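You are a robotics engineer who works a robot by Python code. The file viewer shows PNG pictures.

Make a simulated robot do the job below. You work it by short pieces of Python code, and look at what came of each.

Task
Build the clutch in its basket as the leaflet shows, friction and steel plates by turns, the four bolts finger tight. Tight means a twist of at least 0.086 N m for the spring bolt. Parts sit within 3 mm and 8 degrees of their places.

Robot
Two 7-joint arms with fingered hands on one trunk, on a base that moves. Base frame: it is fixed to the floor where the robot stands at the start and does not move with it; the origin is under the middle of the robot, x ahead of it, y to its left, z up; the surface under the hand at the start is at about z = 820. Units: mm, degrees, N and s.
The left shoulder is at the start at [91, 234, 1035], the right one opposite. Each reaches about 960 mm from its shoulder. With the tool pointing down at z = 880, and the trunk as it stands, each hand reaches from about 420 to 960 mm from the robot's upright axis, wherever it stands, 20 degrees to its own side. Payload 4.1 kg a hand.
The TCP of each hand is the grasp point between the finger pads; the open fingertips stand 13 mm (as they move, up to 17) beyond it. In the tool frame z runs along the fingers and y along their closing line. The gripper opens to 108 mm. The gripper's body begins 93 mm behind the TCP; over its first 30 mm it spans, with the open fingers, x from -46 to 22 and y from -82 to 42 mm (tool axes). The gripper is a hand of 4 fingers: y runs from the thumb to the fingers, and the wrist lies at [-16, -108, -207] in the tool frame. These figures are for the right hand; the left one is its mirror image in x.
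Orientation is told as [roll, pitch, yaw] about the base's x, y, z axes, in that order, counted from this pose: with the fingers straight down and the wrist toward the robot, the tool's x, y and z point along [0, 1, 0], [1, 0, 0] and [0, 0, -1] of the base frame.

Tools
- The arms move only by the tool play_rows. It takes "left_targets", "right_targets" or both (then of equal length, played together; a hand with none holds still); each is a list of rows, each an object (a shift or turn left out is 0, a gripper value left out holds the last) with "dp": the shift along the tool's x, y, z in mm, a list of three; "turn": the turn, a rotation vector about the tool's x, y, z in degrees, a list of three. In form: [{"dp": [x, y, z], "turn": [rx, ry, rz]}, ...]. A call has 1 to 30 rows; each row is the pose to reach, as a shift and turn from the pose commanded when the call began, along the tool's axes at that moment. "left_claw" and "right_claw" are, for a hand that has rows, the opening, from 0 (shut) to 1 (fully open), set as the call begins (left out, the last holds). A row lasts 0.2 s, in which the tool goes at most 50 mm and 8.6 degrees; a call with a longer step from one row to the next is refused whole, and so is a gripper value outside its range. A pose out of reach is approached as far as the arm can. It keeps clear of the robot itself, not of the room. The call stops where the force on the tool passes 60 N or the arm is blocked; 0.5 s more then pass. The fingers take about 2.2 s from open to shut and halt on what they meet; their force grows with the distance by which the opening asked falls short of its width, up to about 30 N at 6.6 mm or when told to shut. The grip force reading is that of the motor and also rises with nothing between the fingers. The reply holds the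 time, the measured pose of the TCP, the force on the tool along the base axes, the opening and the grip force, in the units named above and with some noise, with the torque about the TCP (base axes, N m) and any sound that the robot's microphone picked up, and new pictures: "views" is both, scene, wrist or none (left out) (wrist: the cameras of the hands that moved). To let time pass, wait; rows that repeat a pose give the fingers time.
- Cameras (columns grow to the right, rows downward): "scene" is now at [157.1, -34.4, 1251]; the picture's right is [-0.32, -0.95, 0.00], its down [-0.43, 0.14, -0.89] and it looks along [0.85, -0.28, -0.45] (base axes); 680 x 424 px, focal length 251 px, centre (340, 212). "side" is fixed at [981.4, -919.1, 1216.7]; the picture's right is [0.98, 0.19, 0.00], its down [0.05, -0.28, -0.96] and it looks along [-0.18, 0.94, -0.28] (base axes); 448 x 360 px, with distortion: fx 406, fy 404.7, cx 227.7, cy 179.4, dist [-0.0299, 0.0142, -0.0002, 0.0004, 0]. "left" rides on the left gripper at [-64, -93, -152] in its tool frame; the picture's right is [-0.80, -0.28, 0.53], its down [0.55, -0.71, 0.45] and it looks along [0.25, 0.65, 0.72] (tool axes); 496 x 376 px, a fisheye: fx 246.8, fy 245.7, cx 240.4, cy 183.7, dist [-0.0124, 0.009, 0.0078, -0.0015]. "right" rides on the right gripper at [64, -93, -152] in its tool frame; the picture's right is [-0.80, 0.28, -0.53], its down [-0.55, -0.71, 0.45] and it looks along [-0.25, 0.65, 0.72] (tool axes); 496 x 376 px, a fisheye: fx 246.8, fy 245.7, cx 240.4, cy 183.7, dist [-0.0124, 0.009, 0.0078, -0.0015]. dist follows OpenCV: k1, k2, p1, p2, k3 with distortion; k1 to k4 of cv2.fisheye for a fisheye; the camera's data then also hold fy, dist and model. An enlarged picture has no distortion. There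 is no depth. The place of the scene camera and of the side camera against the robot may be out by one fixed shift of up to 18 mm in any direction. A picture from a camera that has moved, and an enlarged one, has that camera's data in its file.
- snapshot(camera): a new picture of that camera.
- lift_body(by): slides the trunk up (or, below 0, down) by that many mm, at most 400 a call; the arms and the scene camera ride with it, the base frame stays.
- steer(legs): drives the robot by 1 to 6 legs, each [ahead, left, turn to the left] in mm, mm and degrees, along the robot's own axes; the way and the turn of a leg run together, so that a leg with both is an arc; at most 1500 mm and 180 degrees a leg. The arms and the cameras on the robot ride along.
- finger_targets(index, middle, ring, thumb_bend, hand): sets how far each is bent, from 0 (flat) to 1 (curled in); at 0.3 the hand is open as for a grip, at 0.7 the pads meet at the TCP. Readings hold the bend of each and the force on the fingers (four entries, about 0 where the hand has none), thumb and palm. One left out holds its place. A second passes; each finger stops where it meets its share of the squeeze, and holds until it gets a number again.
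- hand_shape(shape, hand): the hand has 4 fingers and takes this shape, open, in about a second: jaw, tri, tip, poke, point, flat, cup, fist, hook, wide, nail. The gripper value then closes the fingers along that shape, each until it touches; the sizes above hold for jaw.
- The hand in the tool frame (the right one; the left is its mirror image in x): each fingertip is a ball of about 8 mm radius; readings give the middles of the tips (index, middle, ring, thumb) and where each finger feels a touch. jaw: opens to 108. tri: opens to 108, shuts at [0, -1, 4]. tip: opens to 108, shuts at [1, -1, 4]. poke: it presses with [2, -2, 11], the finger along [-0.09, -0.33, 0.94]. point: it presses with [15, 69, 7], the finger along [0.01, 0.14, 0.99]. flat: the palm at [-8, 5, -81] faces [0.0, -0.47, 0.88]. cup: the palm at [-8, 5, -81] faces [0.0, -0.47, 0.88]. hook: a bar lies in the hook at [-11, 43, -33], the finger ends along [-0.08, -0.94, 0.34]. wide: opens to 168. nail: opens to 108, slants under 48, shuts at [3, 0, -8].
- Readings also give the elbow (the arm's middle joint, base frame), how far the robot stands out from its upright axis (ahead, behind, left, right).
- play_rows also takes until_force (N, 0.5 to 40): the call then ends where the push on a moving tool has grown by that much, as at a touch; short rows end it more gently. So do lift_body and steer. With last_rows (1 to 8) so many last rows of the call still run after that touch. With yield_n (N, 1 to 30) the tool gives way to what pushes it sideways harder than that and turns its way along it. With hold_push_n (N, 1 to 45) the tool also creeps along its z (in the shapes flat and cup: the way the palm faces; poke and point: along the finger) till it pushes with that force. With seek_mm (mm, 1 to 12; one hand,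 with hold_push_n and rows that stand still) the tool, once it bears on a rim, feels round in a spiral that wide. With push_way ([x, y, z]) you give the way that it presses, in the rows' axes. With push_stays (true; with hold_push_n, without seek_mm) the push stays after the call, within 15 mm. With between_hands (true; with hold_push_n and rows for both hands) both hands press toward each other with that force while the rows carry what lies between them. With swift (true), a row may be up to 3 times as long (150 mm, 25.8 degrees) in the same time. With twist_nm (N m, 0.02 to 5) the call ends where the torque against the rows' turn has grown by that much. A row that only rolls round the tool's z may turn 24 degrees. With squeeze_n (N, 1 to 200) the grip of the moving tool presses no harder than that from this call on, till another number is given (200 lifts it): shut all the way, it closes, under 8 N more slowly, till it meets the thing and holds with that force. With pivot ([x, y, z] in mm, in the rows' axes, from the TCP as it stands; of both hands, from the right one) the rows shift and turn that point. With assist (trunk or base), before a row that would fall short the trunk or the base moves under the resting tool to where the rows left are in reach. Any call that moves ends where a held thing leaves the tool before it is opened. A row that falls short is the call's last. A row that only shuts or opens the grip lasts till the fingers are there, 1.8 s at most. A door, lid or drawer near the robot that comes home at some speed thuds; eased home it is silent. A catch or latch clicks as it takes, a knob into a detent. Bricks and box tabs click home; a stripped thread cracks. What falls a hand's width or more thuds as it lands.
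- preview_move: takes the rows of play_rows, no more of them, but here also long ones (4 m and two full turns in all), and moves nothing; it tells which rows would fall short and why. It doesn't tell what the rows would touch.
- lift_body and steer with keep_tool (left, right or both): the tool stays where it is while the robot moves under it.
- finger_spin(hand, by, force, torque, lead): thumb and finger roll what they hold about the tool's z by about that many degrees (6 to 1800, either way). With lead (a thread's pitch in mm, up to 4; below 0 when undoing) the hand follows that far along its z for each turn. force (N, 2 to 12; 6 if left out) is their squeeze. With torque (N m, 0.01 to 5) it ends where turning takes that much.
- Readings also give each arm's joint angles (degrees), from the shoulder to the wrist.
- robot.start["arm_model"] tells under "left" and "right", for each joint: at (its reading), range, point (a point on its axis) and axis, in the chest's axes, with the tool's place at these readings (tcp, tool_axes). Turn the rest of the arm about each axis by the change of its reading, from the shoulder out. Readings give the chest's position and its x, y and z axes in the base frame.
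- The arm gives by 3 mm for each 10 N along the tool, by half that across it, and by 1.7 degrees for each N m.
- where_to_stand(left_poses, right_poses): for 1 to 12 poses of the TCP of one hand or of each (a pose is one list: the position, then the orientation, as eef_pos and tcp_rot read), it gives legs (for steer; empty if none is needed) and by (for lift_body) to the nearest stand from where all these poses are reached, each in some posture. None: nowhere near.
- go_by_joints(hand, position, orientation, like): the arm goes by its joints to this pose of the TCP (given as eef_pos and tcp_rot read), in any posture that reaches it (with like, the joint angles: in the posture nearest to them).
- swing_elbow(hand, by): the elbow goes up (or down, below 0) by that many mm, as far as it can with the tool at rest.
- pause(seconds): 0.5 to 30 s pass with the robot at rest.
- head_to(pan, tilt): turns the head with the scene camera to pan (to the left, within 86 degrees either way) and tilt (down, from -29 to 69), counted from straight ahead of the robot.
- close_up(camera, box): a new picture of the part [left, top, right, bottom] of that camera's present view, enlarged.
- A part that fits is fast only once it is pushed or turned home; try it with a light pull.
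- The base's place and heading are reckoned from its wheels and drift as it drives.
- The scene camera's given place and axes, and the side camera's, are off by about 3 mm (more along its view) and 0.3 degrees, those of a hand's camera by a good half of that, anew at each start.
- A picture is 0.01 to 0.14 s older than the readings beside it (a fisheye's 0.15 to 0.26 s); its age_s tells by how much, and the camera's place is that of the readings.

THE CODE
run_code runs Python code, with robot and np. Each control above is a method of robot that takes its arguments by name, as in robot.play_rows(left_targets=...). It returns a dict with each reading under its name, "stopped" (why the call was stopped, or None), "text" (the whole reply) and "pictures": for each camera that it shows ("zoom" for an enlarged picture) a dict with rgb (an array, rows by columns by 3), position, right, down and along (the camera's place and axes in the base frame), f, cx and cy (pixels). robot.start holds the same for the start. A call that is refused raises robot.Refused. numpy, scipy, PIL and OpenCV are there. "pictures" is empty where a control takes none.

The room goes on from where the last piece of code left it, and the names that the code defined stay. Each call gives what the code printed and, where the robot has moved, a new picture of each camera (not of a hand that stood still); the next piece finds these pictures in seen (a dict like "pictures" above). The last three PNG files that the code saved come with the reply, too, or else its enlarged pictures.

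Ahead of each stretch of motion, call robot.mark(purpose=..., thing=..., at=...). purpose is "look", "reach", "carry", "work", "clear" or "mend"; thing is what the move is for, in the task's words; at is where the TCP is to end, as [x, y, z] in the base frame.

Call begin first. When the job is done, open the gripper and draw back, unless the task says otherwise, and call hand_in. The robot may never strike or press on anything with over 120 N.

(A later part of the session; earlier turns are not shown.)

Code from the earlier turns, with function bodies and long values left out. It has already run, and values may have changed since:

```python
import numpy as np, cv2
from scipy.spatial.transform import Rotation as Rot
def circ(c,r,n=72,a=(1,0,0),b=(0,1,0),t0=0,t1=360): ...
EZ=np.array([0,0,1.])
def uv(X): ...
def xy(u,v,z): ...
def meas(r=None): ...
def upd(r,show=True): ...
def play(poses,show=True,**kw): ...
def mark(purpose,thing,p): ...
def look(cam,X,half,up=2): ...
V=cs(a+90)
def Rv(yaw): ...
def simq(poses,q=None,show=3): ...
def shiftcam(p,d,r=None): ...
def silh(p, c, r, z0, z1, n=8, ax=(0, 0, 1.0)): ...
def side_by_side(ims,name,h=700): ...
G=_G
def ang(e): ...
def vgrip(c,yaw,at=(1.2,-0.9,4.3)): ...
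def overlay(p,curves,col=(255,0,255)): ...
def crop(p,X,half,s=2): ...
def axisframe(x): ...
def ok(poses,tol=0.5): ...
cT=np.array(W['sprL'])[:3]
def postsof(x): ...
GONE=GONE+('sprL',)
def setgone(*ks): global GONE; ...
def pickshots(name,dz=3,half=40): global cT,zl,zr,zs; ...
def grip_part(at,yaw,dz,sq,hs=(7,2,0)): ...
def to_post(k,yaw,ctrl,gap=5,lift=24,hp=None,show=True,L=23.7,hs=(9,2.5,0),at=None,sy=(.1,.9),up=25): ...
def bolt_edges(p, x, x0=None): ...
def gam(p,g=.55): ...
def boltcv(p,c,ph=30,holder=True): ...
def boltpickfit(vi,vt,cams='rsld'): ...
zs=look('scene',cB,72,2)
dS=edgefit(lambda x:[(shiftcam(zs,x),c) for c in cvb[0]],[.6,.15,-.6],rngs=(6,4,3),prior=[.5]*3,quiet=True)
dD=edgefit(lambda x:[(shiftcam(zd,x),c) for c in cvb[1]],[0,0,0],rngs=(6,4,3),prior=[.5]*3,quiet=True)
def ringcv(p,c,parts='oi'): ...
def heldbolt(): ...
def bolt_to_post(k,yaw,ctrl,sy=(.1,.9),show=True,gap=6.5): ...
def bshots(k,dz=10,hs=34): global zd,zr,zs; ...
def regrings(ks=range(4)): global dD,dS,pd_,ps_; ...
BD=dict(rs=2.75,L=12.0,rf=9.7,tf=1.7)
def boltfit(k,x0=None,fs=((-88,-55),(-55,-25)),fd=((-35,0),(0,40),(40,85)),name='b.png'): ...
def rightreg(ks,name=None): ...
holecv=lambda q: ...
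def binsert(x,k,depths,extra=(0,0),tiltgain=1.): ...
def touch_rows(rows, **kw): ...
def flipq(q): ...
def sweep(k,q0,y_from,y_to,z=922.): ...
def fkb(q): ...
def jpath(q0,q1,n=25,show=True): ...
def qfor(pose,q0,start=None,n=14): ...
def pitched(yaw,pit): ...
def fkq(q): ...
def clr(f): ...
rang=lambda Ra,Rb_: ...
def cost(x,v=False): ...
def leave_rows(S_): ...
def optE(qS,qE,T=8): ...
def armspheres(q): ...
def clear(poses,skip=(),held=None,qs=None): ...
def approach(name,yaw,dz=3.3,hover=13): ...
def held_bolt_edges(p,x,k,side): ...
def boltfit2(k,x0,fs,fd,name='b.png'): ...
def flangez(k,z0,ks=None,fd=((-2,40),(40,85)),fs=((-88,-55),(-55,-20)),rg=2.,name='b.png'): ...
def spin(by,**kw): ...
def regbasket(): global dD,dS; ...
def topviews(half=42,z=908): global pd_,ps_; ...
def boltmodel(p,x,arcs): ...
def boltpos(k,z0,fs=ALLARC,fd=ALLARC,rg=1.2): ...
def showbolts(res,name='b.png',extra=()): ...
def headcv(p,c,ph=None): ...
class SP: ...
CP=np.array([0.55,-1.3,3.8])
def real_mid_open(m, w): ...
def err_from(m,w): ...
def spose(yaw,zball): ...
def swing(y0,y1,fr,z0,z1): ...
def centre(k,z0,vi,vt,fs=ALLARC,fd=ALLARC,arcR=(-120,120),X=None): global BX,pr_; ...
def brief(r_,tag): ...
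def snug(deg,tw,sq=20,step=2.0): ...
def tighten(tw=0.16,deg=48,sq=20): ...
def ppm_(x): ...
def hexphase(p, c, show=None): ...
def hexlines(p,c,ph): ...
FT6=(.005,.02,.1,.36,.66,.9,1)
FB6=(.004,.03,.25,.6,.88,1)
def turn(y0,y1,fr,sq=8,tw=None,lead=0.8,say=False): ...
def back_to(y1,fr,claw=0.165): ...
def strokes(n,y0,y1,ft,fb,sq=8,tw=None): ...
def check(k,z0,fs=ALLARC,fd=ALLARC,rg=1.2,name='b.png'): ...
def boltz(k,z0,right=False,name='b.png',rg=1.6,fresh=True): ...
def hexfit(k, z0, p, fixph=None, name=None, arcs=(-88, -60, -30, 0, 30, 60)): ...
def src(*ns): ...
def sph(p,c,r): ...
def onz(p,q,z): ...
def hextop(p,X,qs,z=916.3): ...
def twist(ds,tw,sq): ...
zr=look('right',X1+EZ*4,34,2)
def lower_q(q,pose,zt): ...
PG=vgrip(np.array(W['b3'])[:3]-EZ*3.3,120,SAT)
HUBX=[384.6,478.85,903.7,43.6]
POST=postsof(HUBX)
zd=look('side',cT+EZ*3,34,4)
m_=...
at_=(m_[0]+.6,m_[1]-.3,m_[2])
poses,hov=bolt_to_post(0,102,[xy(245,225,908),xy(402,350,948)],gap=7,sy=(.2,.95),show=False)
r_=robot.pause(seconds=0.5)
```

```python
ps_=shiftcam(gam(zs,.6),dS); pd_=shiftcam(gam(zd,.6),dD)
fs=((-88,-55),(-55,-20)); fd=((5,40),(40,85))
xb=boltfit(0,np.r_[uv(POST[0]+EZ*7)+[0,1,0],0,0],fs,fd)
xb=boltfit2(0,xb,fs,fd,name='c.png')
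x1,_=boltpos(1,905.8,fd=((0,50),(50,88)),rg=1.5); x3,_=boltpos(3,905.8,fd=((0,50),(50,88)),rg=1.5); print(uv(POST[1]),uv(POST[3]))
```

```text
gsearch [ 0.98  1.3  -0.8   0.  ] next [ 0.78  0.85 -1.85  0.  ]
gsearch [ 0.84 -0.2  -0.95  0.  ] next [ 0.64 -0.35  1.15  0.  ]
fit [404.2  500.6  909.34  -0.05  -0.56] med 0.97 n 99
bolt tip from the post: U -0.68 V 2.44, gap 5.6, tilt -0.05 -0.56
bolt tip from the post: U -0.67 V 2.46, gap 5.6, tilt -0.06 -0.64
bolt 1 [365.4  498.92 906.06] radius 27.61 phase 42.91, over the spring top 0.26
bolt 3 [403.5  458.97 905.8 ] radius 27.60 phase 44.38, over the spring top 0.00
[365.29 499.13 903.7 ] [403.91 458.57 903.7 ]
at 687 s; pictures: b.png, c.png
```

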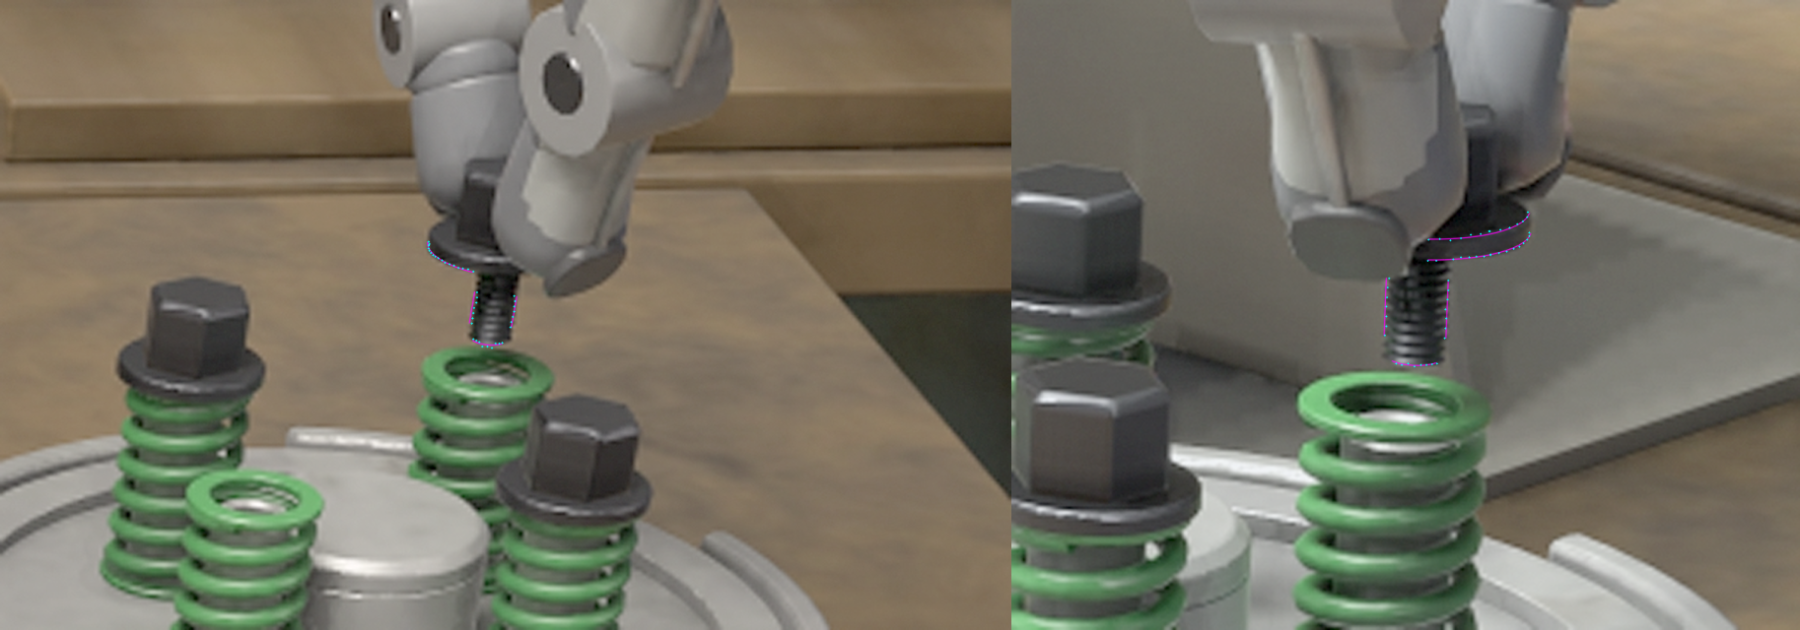

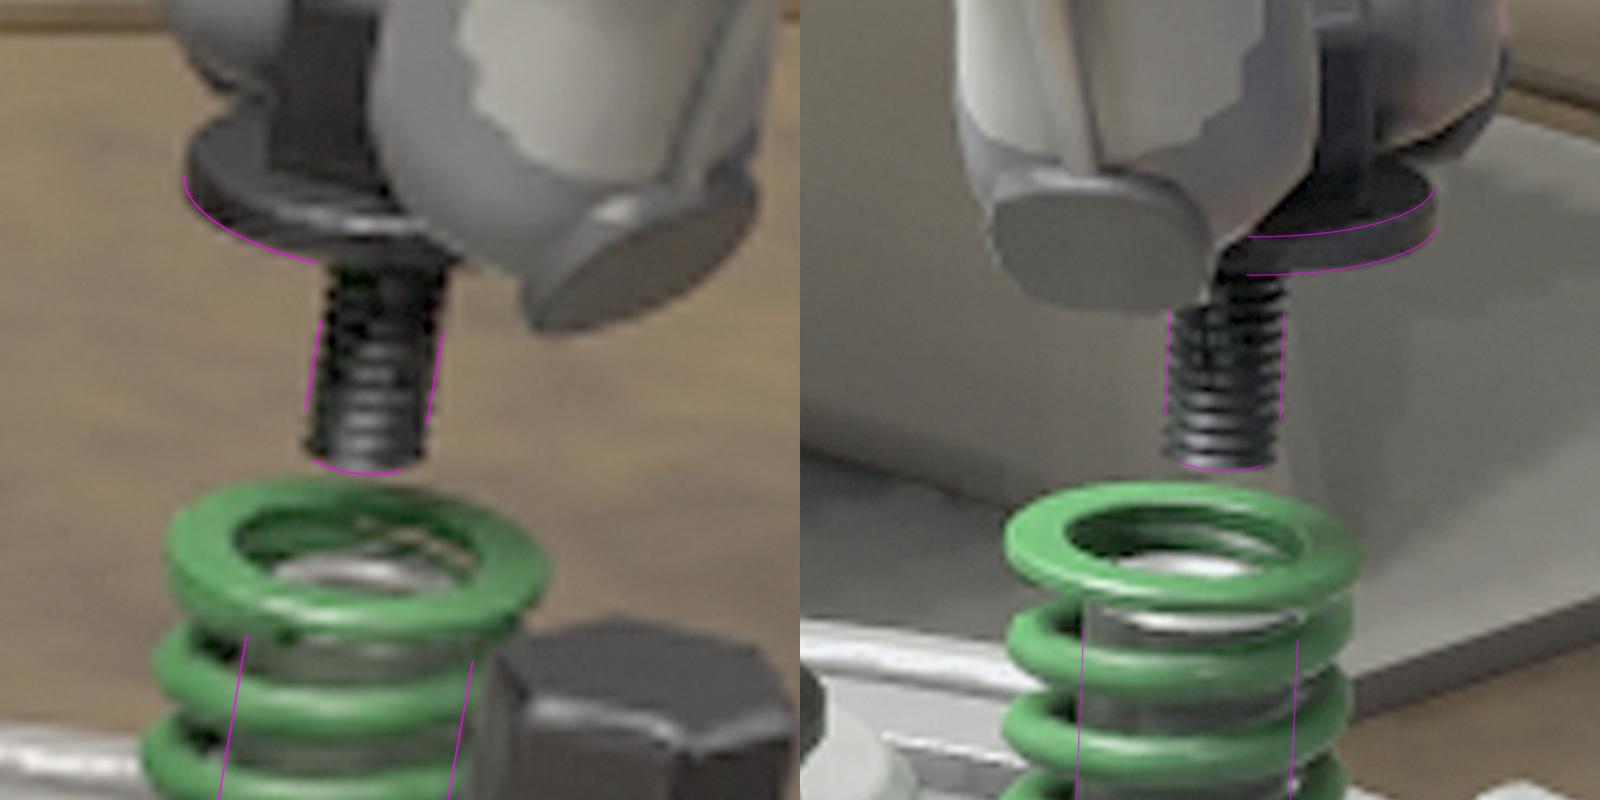

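```python
rows=binsert(xb,0,(-3.2,-2.4))
r_=play(rows,show=False); brief(r_,'lower')
regbasket(); bshots(0); ps_=shiftcam(gam(zs,.6),dS); pd_=shiftcam(gam(zd,.6),dD)
def held_bolt_edges(p,x,k,side):
    c,e1,e2,n=axisframe(x); A0=ang(p['position']-POST[k]); low=x[2]<908
    out=list(silh(p,c,BD['rs'],3.2 if low else 1.2,BD['L']-(5.5 if p is ps_ else 4.2),7,n))
    if not low: out.append(circ(c,BD['rs']-.35,8,e1,e2,A0-55,A0+55))
    for t0,t1 in side:
        out.append(circ(c+n*BD['L'],BD['rf'],8,e1,e2,A0+t0,A0+t1))
        if p is pd_: out.append(circ(c+n*(BD['L']+BD['tf']),BD['rf']-.2,6,e1,e2,A0+t0,A0+t1))
    return out
xb=boltfit2(0,np.r_[uv(POST[0]+EZ*2.4),0,0],fs,fd,name='c.png')
```

```text
lower t 687.7 yaw 102 F [-0.4, -0.5, -0.3] Mz 0.03 w 7.7 ff 8.3/8.4 elb z 1083 q6 -63  
dS [ 0.94  0.36 -0.58] dD [0.06 0.04 0.12]
bolt tip from the post: U -0.07 V -0.29, gap 3.0, tilt -0.70 0.62
at 688 s; pictures: scene, side, a.png, c.png
```

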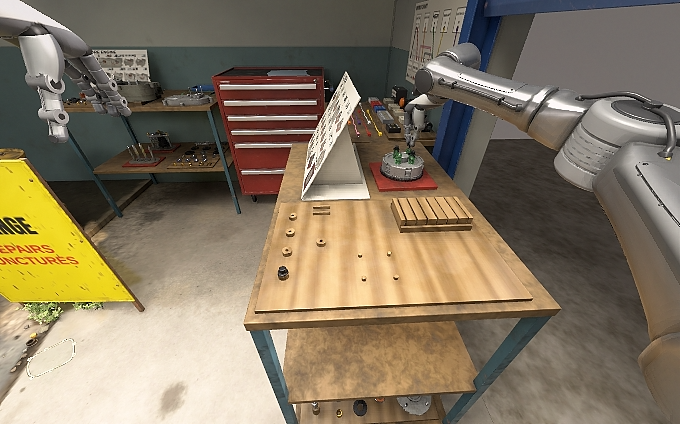

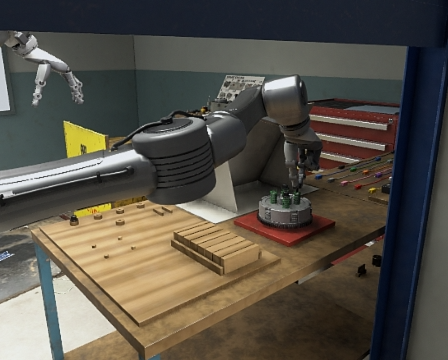

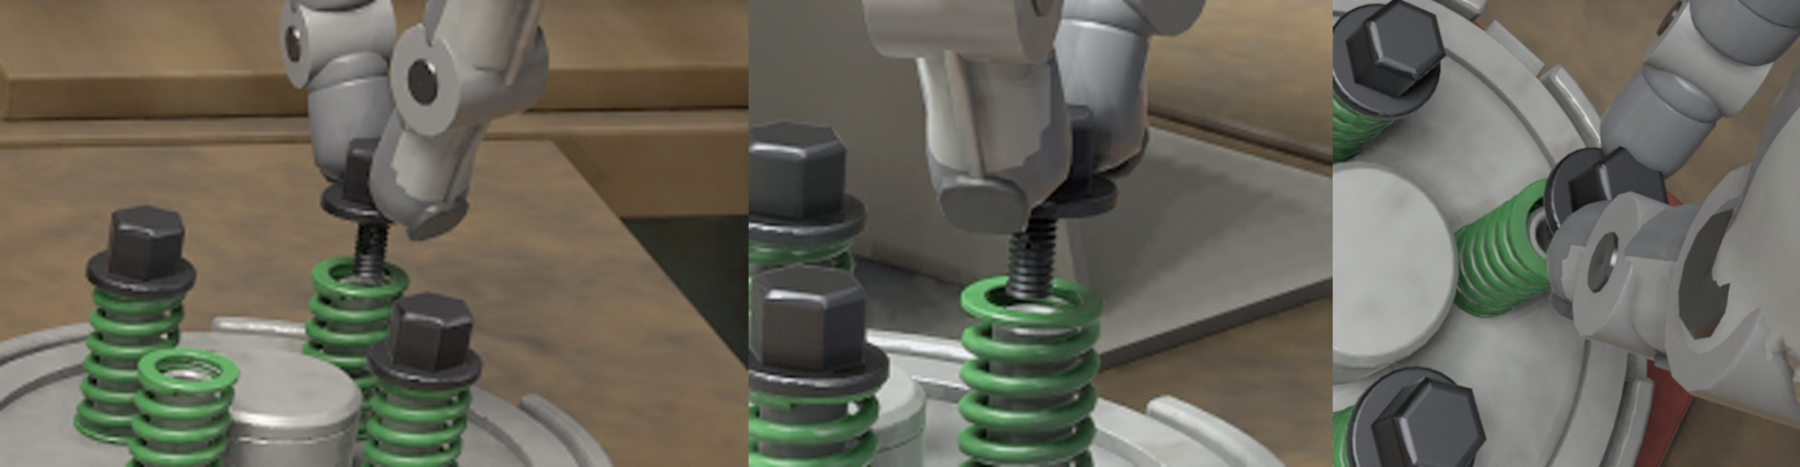

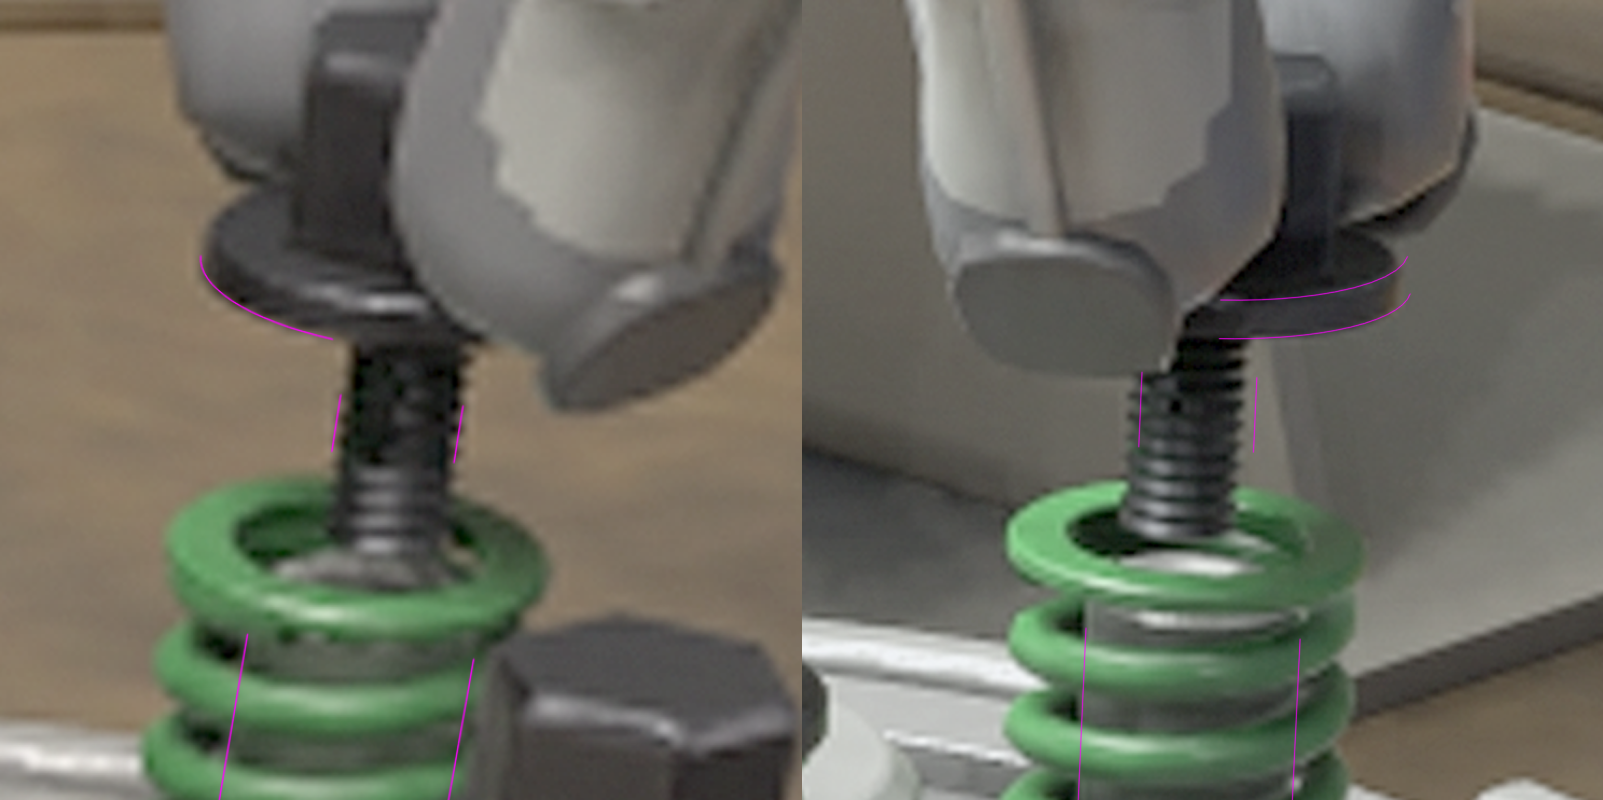

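```python
def held_bolt_edges(p,x,k,side):
    c,e1,e2,n=axisframe(x); A0=ang(p['position']-POST[k]); low=x[2]<908
    out=list(silh(p,c,BD['rs'],2.4 if low else 1.2,BD['L']-(5.5 if p is ps_ else 4.2),9,n))
    if not low or p is pd_: out.append(circ(c,BD['rs']-.35,8,e1,e2,A0-55,A0+55))
    for t0,t1 in side:
        out.append(circ(c+n*BD['L'],BD['rf'],8,e1,e2,A0+t0,A0+t1))
        if p is pd_: out.append(circ(c+n*(BD['L']+BD['tf']),BD['rf']-.2,6,e1,e2,A0+t0,A0+t1))
    return out
xb=boltfit2(0,np.r_[uv(POST[0]+EZ*2.7)+[.1,-1.3,0],0,1.5],fs,fd,name='c.png'); print(np.degrees(Rot.from_matrix(G.cmd[1]@Rv(102).T).as_rotvec()).round(2))
```

```text
bolt tip from the post: U -0.15 V -1.46, gap 3.0, tilt -0.46 2.27
[-0.47  0.44 -0.  ]
at 688 s; pictures: c.png
```

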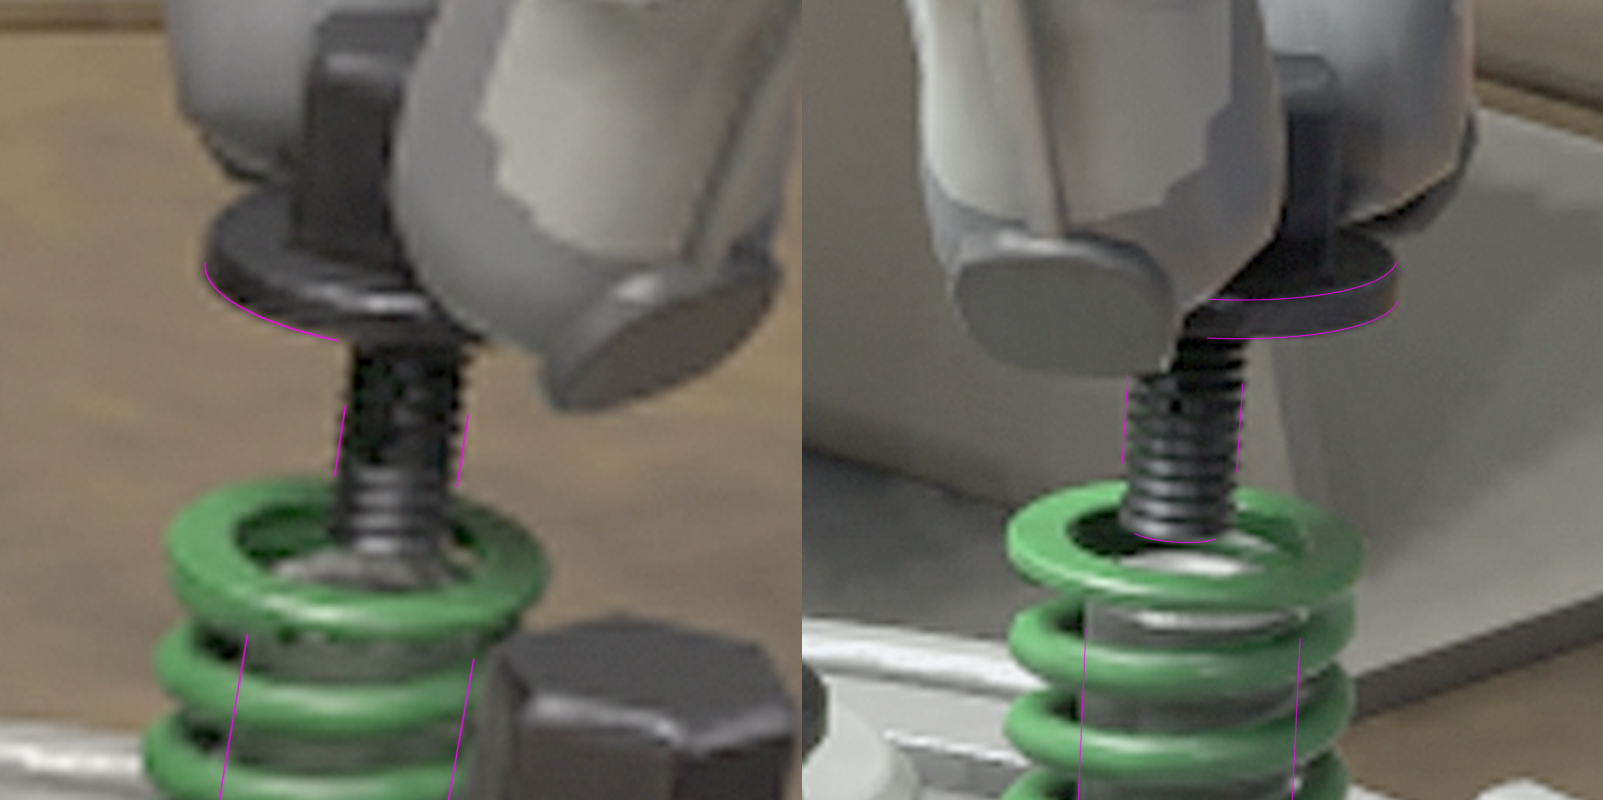

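```python
rows=binsert(xb,0,(-1.8,-.6,.8,2.3,3.7,4.6,5.3,5.9,6.5),extra=(-.15,-.3),tiltgain=.6)
rows[0]=(rows[0][0]+EZ*.6,rows[0][1])
z0_=G.cmd[0][2]
r_=touch_rows(rows,until_force=2.5); brief(r_,'insert'); print('down',z0_-G.cmd[0][2])
regbasket(); bshots(0); ps_=shiftcam(gam(zs,.6),dS); pd_=shiftcam(gam(zd,.6),dD)
```

```text
!! off 2.5
t 690.7 stop stopped in row 10 (right hand): the force on the tool changed by as much as was asked; the commanded pose now lies on the row's line, as far along as the tool got | uv [405.29 500.66 923.1 ] rpy [  0.1   -0.9  102.09] F [-0.4, -0.6, 1.0] M [0.0, -0.02, -0.01] w 8.5 ff [8.3, 0.1, 0.0, 0.1, 8.9, 0.1]
   tips [[1.1, 10.5, 3.7], [-9.1, -3.1, -62.3], [-26.6, -4.4, -70.6], [0.9, -12.2, 2.8]] q [87.7, 55.1, -72.2, 64.3, 82.3, -60.8, 23.8] elb [ 542.   66. 1074.] chest z 996.5
   >> right_touch: [[1.5, 5.8, 3.9], -, -, [-0.1, -5.9, 2.8]] | right joints allow a turn about the tool's z of: [80.0, -30.0] | stopped in row 10 (right hand): the force on the tool changed by as much as was asked; the commanded pose now lies on the row's line, as far along as the tool got
insert t 690.7 yaw 102 F [-0.4, -0.6, 1.0] Mz -0.01 w 8.5 ff 8.3/8.9 elb z 1074 q6 -61 stopped in row 10 (right hand): the force on the tool changed by as much as was asked; the commanded pose now lies on the row's line, as far along as the tool got 
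down 8.399999999999977
dS [ 0.76  0.1  -0.54] dD [0.07 0.05 0.13]
at 691 s; pictures: scene, right, side, a.png
```

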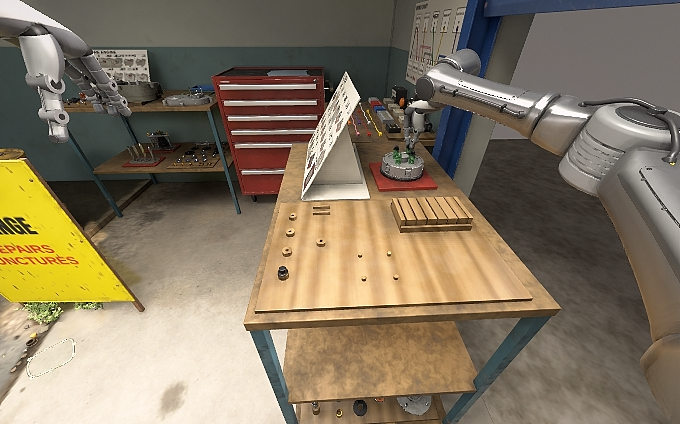

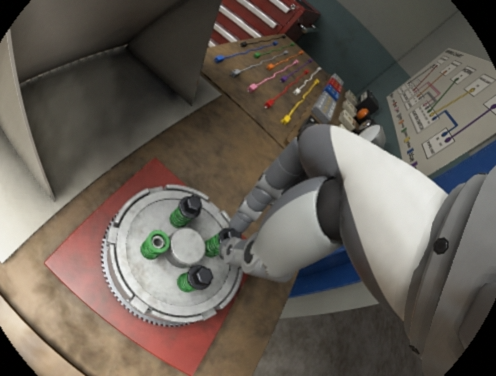

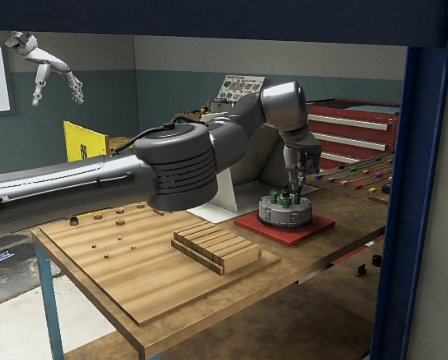

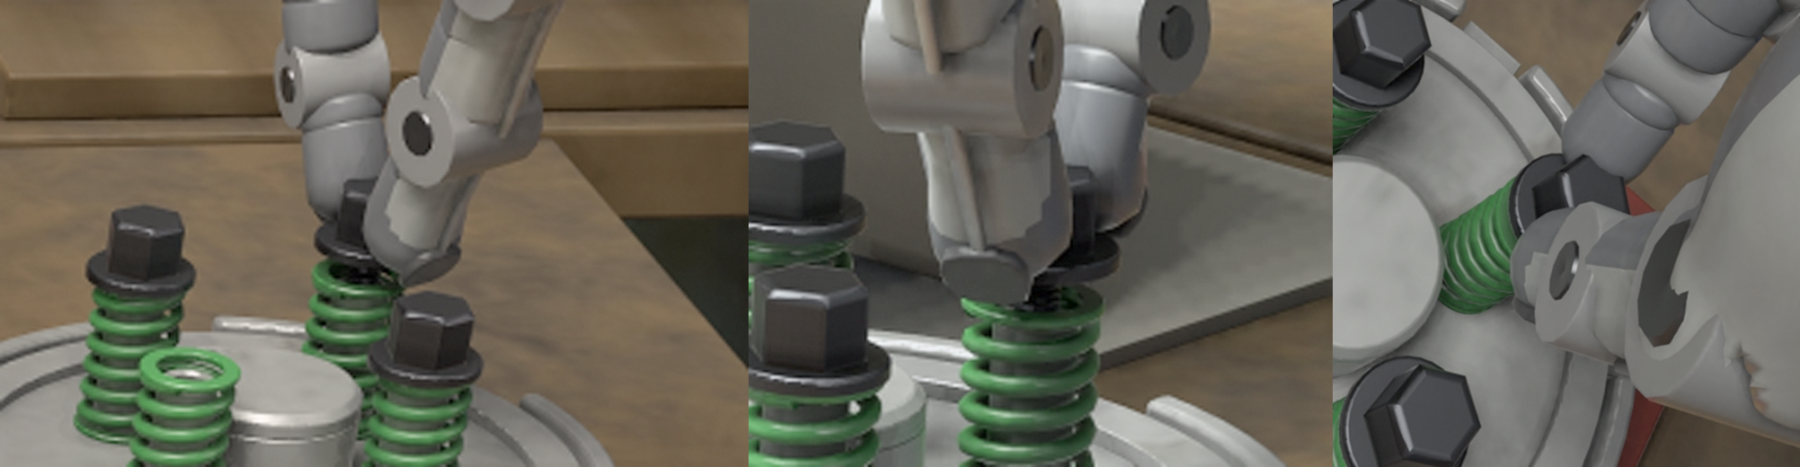

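```python
x0_,_=boltpos(0,910.8,fs,fd,rg=1.6); print(uv(POST[0]))
side_by_side([overlay(crop(p,xy(*x0_),19,2),boltmodel(p,x0_,f_)) for p,f_ in ((ps_,fs),(pd_,fd))],'c.png',600)
e_now=xy(*x0_)+EZ*7.5-G.cmd[1]@CP-G.cmd[0]; print('e',e_now.round(2),'tilt',np.degrees(Rot.from_matrix(G.cmd[1]@Rv(102).T).as_rotvec()).round(2), 'reading-cmd',(meas()[0]-G.cmd[0]).round(2))
SPk=(SP.axis,SP.e); SP.axis=POST[0]; SP.e={100:tuple(e_now)}
for y in (122,100,62,56):
    ps=[spose(y,918)]; o=simq(ps,show=0); print(y,o[0][0].round(),o[0][1].round(),round(o[0][3],2),{k:float(v[0]) for k,v in clear(ps,qs=[o[0][0]],skip=('post0','basket')+GONE).items()})
```

```text
bolt 0 [404.85 497.82 910.92] radius 28.14 phase 42.81, over the spring top 5.12
[404.88 498.16 903.7 ]
e [ 0.58 -1.39  0.02] tilt [ 0.78 -0.16  0.  ] reading-cmd [ 1.61 -0.28  0.89]
122 [ 88.  50. -67.  49.  97. -64. -10.] [ 513.   80. 1072.] 0.0 {('hand', 'post1'): 17.7, ('hand', 'post3'): 17.6, ('hand', 'boss'): 18.2}
100 [ 88.  54. -73.  62.  82. -62.  25.] [ 533.   70. 1075.] 0.0 {('hand', 'post1'): 21.9, ('hand', 'post3'): 14.7, ('hand', 'boss'): 16.8}
62 [ 92.  49. -81.  63.  67. -76.  70.] [ 501.   83. 1084.] 0.0 {('hand', 'post1'): 19.4, ('hand', 'post2'): 32.8, ('hand', 'post3'): 15.3, ('hand', 'boss'): 15.4}
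56 [ 92.  47. -81.  61.  66. -79.  75.] [ 490.   87. 1084.] 0.0 {('hand', 'post1'): 18.5, ('hand', 'post2'): 32.5, ('hand', 'post3'): 16.1, ('hand', 'boss'): 15.3, ('arm', 'leaflet'): 28.5}
at 691 s; pictures: c.png
```

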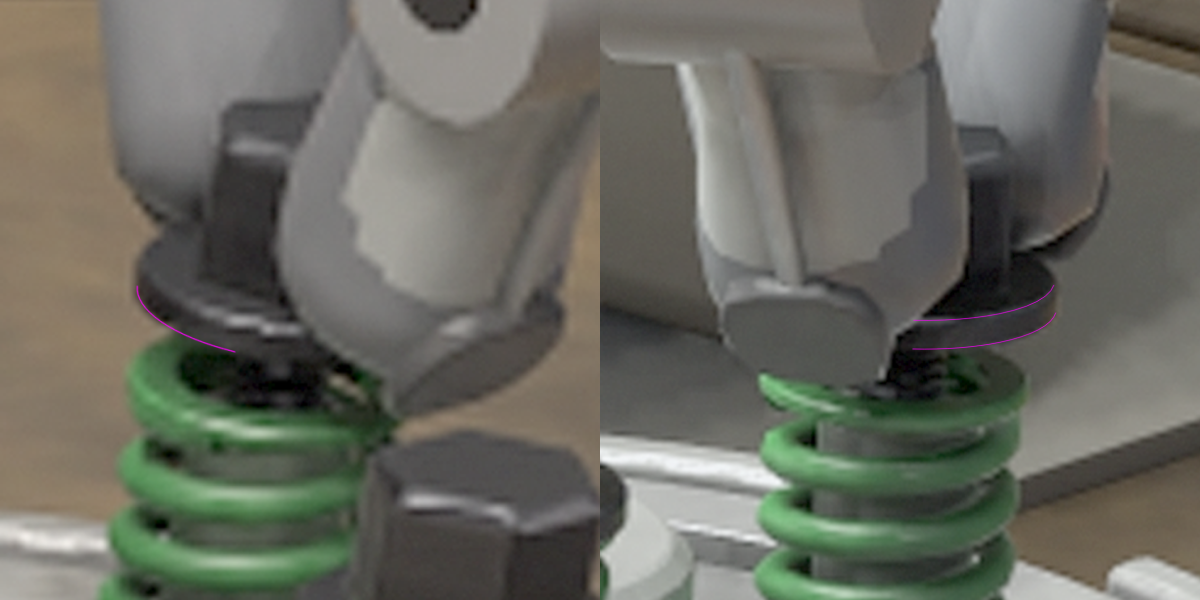

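```python
for seq in ((110,120,130,135,140,145,150,155,160),(90,75,60,50,45,40,35,30,25,20)):
    ps=[spose(y,916) for y in seq]; o=simq(ps,show=0)
    for y,p,x in zip(seq,ps,o): print(y,x[0].round(),x[1].round(),round(x[3],2),{k:float(v[0]) for k,v in clear([p],qs=[x[0]],skip=('post0','basket','post2','boss')+GONE).items()})
```

```text
110 [ 88.  53. -70.  58.  88. -61.  10.] [ 530.   73. 1072.] 0.0 {('hand', 'post1'): 19.5, ('hand', 'post3'): 14.9}
120 [ 88.  51. -67.  51.  95. -64.  -6.] [ 517.   78. 1071.] 0.0 {('hand', 'post1'): 17.6, ('hand', 'post3'): 16.5}
130 [ 89.  47. -63.  40. 101. -69. -24.] [ 491.   88. 1072.] 0.0 {('hand', 'post1'): 14.5, ('hand', 'post3'): 17.7}
135 [ 91.  42. -61.  30. 103. -73. -35.] [ 462.   96. 1077.] 0.0 {('hand', 'post1'): 13.0, ('hand', 'post3'): 18.3}
140 [ 92.  36. -45.  17.  91. -78. -46.] [ 424.  103. 1081.] 4.19 {('hand', 'post1'): 11.6, ('hand', 'post3'): 18.9}
145 [ 85.  43. -43.  37.  91. -81. -40.] [ 480.   95. 1050.] 22.43 {('hand', 'post1'): 10.3, ('hand', 'post3'): 19.6}
150 [ 92.  36. -42.  17.  91. -85. -55.] [ 425.  103. 1081.] 25.53 {('hand', 'post1'): 9.1, ('hand', 'post3'): 20.2}
155 [ 84.  42. -39.  37.  92. -88. -49.] [ 479.   95. 1047.] 40.77 {('hand', 'post1'): 8.1, ('hand', 'post3'): 20.9}
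160 [ 91.  36. -39.  17.  90. -91. -64.] [ 426.  103. 1082.] 43.69 {('hand', 'post1'): 7.2, ('hand', 'post3'): 21.7}
90 [ 89.  54. -76.  65.  76. -63.  39.] [ 532.   70. 1078.] 0.0 {('hand', 'post1'): 23.1, ('hand', 'post3'): 12.8}
75 [ 90.  52. -79.  65.  70. -69.  57.] [ 520.   75. 1082.] 0.0 {('hand', 'post1'): 20.8, ('hand', 'post3'): 12.9}
60 [ 92.  49. -82.  63.  67. -76.  72.] [ 498.   84. 1084.] 0.0 {('hand', 'post1'): 18.6, ('hand', 'post3'): 14.3}
50 [ 93.  45. -83.  59.  66. -82.  79.] [ 477.   91. 1084.] 0.0 {('hand', 'post1'): 17.3, ('hand', 'post3'): 16.0, ('arm', 'leaflet'): 19.5}
45 [ 93.  44. -83.  56.  66. -84.  83.] [ 465.   94. 1083.] 0.0 {('hand', 'post1'): 16.6, ('hand', 'post3'): 16.9, ('arm', 'leaflet'): 11.6}
40 [ 94.  41. -84.  53.  66. -86.  86.] [ 451.   98. 1082.] 0.0 {('hand', 'post1'): 16.0, ('hand', 'post3'): 18.0, ('arm', 'leaflet'): 3.8}
35 [ 94.  39. -84.  49.  66. -89.  88.] [ 435.  102. 1081.] 0.0 {('hand', 'post1'): 14.8, ('hand', 'post3'): 18.9, ('arm', 'leaflet'): -3.8}
30 [ 95.  36. -85.  44.  67. -91.  90.] [ 416.  105. 1078.] 0.0 {('hand', 'post1'): 13.6, ('hand', 'post3'): 19.5, ('arm', 'leaflet'): -11.3}
25 [ 95.  32. -86.  36.  67. -92.  91.] [ 391.  108. 1075.] 0.0 {('hand', 'leaflet'): 33.6, ('hand', 'post1'): 12.5, ('hand', 'post3'): 20.2, ('arm', 'leaflet'): -18.2}
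20 [ 98.  25. -99.  21.  80. -89.  89.] [ 339.  108. 1071.] 0.26 {('hand', 'leaflet'): 29.2, ('hand', 'post1'): 11.6, ('hand', 'post3'): 20.9, ('arm', 'leaflet'): -25.2}
at 691 s; pictures: none, as the robot has not moved
```

```python
SP.axis=POST[0].copy(); SP.z=918.4; SP.turned=0; SP.y=102; SP.log=[]
SP.e={61:(0.2,-1.5,0.0),102:(0.55,-1.2,0.05),123:(0.3,-1.0,0.)}
mark('work','spring bolt',spose(61,913.3)[0])
r_=turn(102,61,(0.04,0.2,0.5,0.8,0.96,1),sq=8,tw=0.08,say=True)
r_=back_to(123,FB6); brief(r_,'back')
regbasket(); bshots(0); ps_=shiftcam(gam(zs,.6),dS); pd_=shiftcam(gam(zd,.6),dD)
Xs,phs,ims=hexfit(0,910.8,ps_,arcs=(-88,-60,-30,0))
m_=centre(0,910.8,[('r',50,200),('s',-10,100)],[('r',190,290),('s',100,200),('d',140,190),('d',-10,40)],X=np.r_[POST[0][:2],910.8],arcR=(-120,30))
print('e',err_from(m_,G.r['right_grip_width']).round(2))
```

```text
turn t 692.4 yaw 61 F [-2.3, -0.4, 2.0] Mz 0.01 w 8.5 ff 6.4/7.6 elb z 1087 q6 -77  
back t 694.1 yaw 123 F [0.9, 0.2, -0.6] Mz -0.01 w 17.2 ff 0.0/0.1 elb z 1072 q6 -66  
dS [ 0.79  0.39 -0.68] dD [0.05 0.03 0.11]
bolt 0 flats at 1.0 flange z 910.60 sideways 0.14
gsearch [ 0.92 -1.5  -1.   -2.  ] next [ 0.89 -2.75 -0.5   0.  ]
reg [-2.58 -0.6   1.1 ] in cam axes [-1.65 -1.33 -1.94]
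ball miss [np.float64(0.45), np.float64(0.45)] tool [ 0.63 13.86  1.3 ]
ball miss [np.float64(0.71), np.float64(0.58), np.float64(2.3), np.float64(1.79)] tool [ -1.17 -18.4    3.33]
middle in commanded tool axes [-0.27 -2.27  2.31]
grip point on the bolt minus shut pinch (tool axes) [-0.34  0.69  1.49]
e [-0.09 -1.67  1.49]
at 694 s; pictures: scene, right, side, a.png, b.png
```

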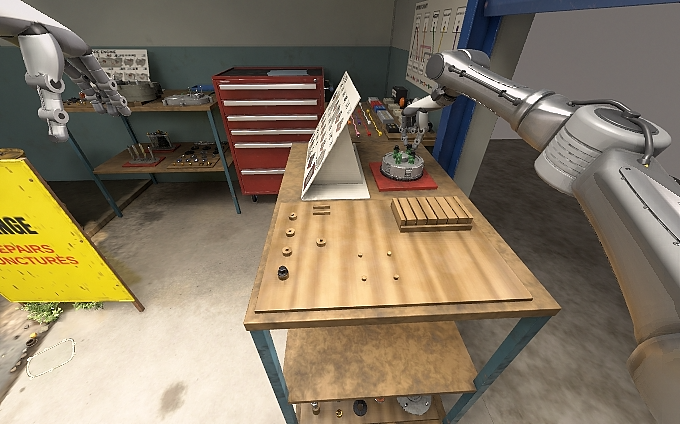

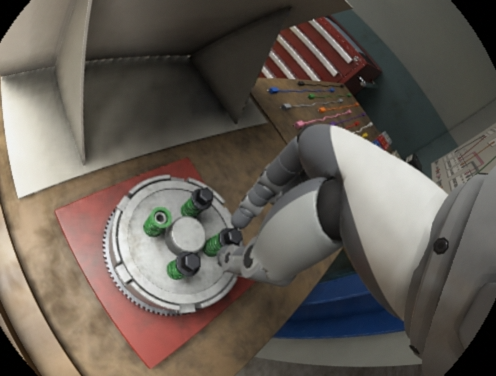

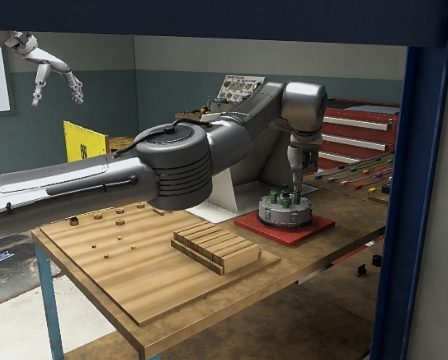

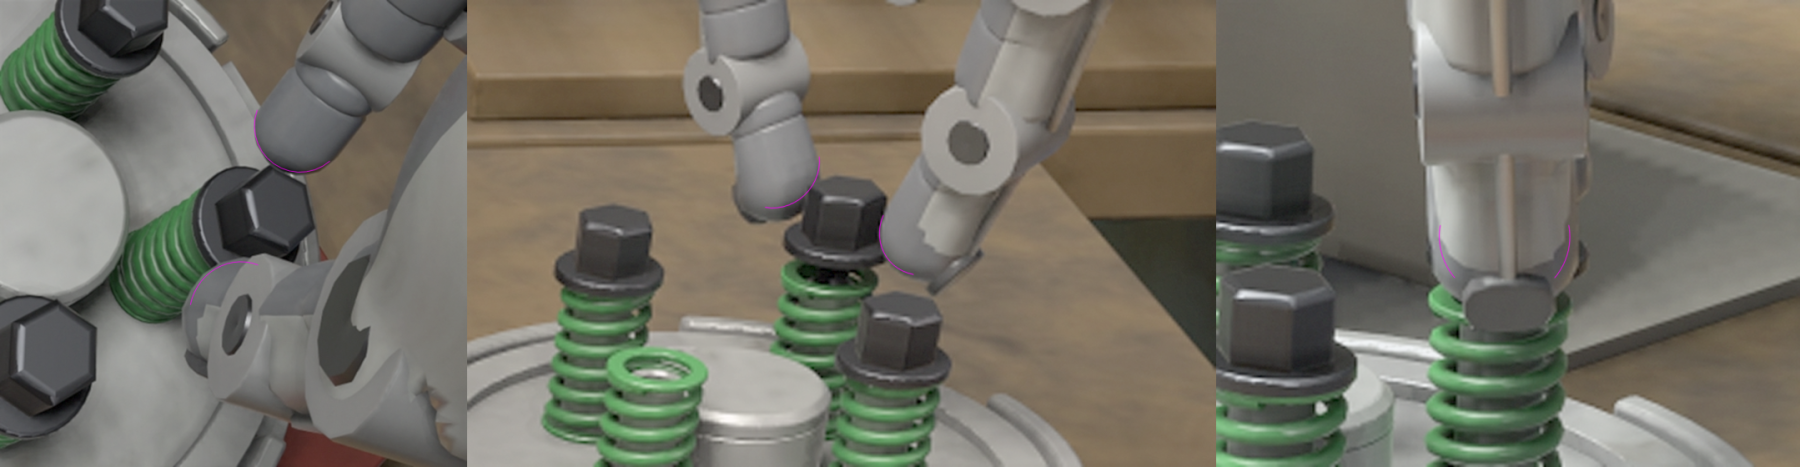

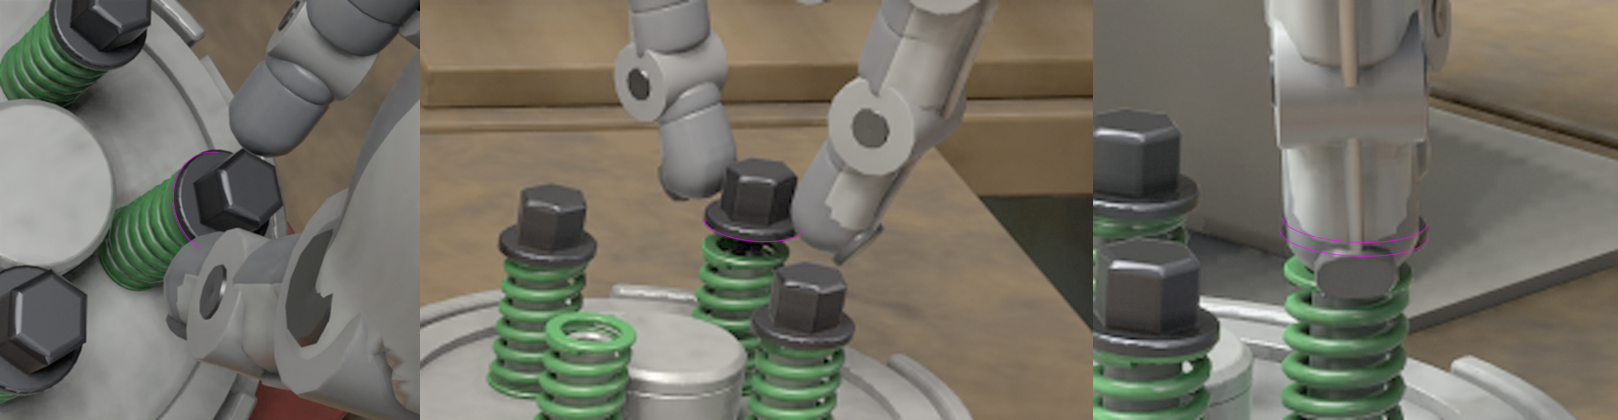

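```python
SP.e={61:(0.9,-1.35,-.1),102:(0.5,-1.3,0.15),123:(0.1,-1.4,0.3)}
r_=strokes(6,123,61,FT6,FB6,sq=8,tw=0.07)
def chk(k,z0,arcs=(-88,-60,-30,0)):
    global ps_,pd_
    regbasket(); bshots(k); ps_=shiftcam(gam(zs,.6),dS); pd_=shiftcam(gam(zd,.6),dD)
    X,ph,im=hexfit(k,z0,ps_,arcs=arcs); side_by_side([im,crop(pd_,X+EZ*5,16,2)['rgb'],crop(gam(zr,.7),X+EZ*5,16,2)['rgb']],'c.png',440); return X,ph
X,ph=chk(0,SP.z-7.5); print('expected',SP.z-7.5)
```

```text
strokes 6 t 716.0 turned 413 
 mean F [ 0.3  0.7 -0.3] Mz [-0.01  0.03  0.01  0.02  0.02 -0.01] 
 w [6.  9.7 7.4 5.6 5.9 7.7] touch mid [ 0.8 -0.6  4.3] elbow z 1099.1 chest z 1002.1 reading-cmd [ 0.8 -0.2  0.5] [ 0.9 -0.4  1.3]
dS [ 0.9   0.27 -0.73] dD [0.06 0.04 0.14]
bolt 0 flats at 10.0 flange z 909.38 sideways 0.28
expected 909.9822222222225
at 716 s; pictures: scene, side, a.png, c.png
```

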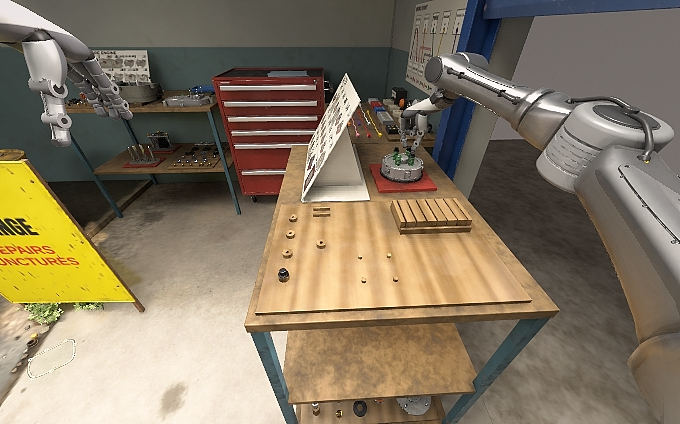

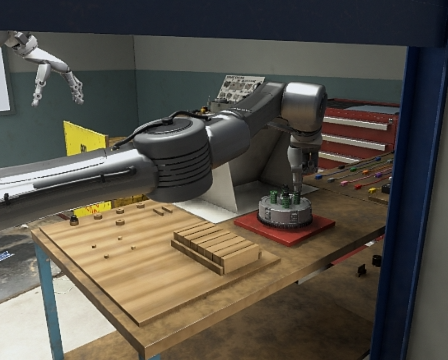

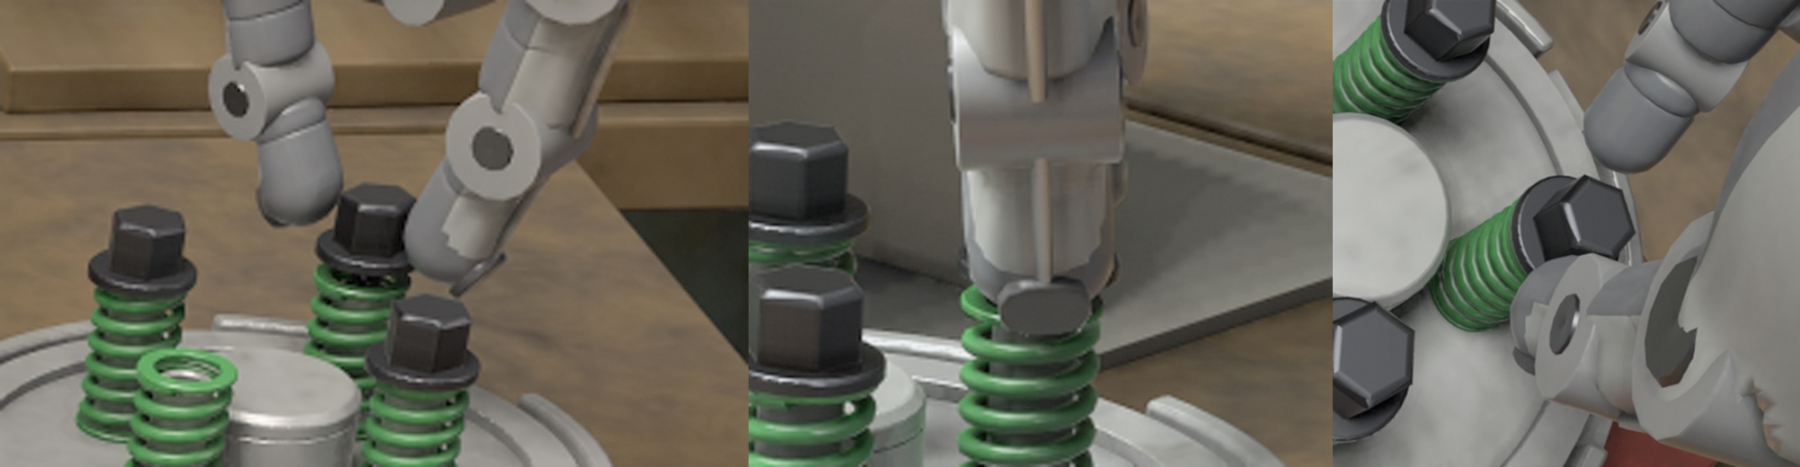

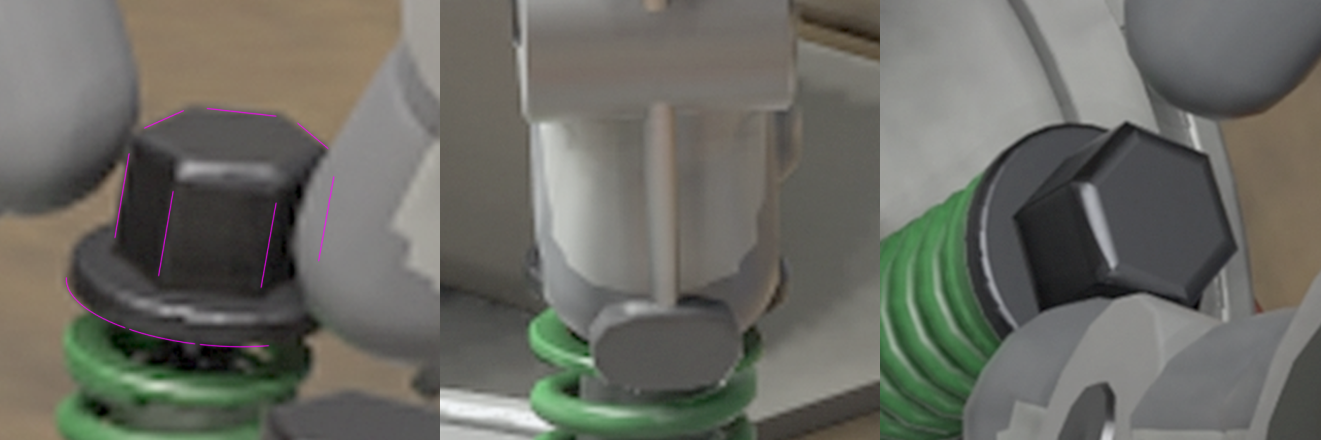

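```python
for z_ in (909.3,909.6): X,ph,im=hexfit(0,z_,ps_,arcs=(-88,-60,-30,0))
hexfit(1,905.8,ps_); hexfit(3,905.8,ps_)
m_=centre(0,909.5,[('r',50,200),('s',20,130)],[('r',190,290),('s',100,200),('d',140,190),('d',-10,40)],X=np.r_[POST[0][:2],909.5],arcR=(-120,30))
print('e',err_from(m_,G.r['right_grip_width']).round(2))
```

```text
bolt 0 flats at 9.0 flange z 909.40 sideways 0.35
bolt 0 flats at 9.0 flange z 909.40 sideways 0.35
bolt 1 flats at 51.0 flange z 905.60 sideways 0.00
bolt 3 flats at 56.0 flange z 905.60 sideways -0.70
gsearch [ 0.89  0.   -2.   -2.  ] next [ 0.89 -1.25 -1.5   0.  ]
reg [-1.91  0.5   2.32] in cam axes [-0.18 -2.36 -1.91]
ball miss [np.float64(0.59), np.float64(0.59)] tool [-2.03 17.76  5.32]
ball miss [np.float64(0.54), np.float64(0.64), np.float64(1.32), np.float64(0.75)] tool [ -1.48 -16.41   4.46]
middle in commanded tool axes [-1.76  0.67  4.89]
grip point on the bolt minus shut pinch (tool axes) [ 1.33 -2.66 -0.91]
e [ 1.61  1.16 -1.09]
at 716 s; pictures: a.png, b.png
```

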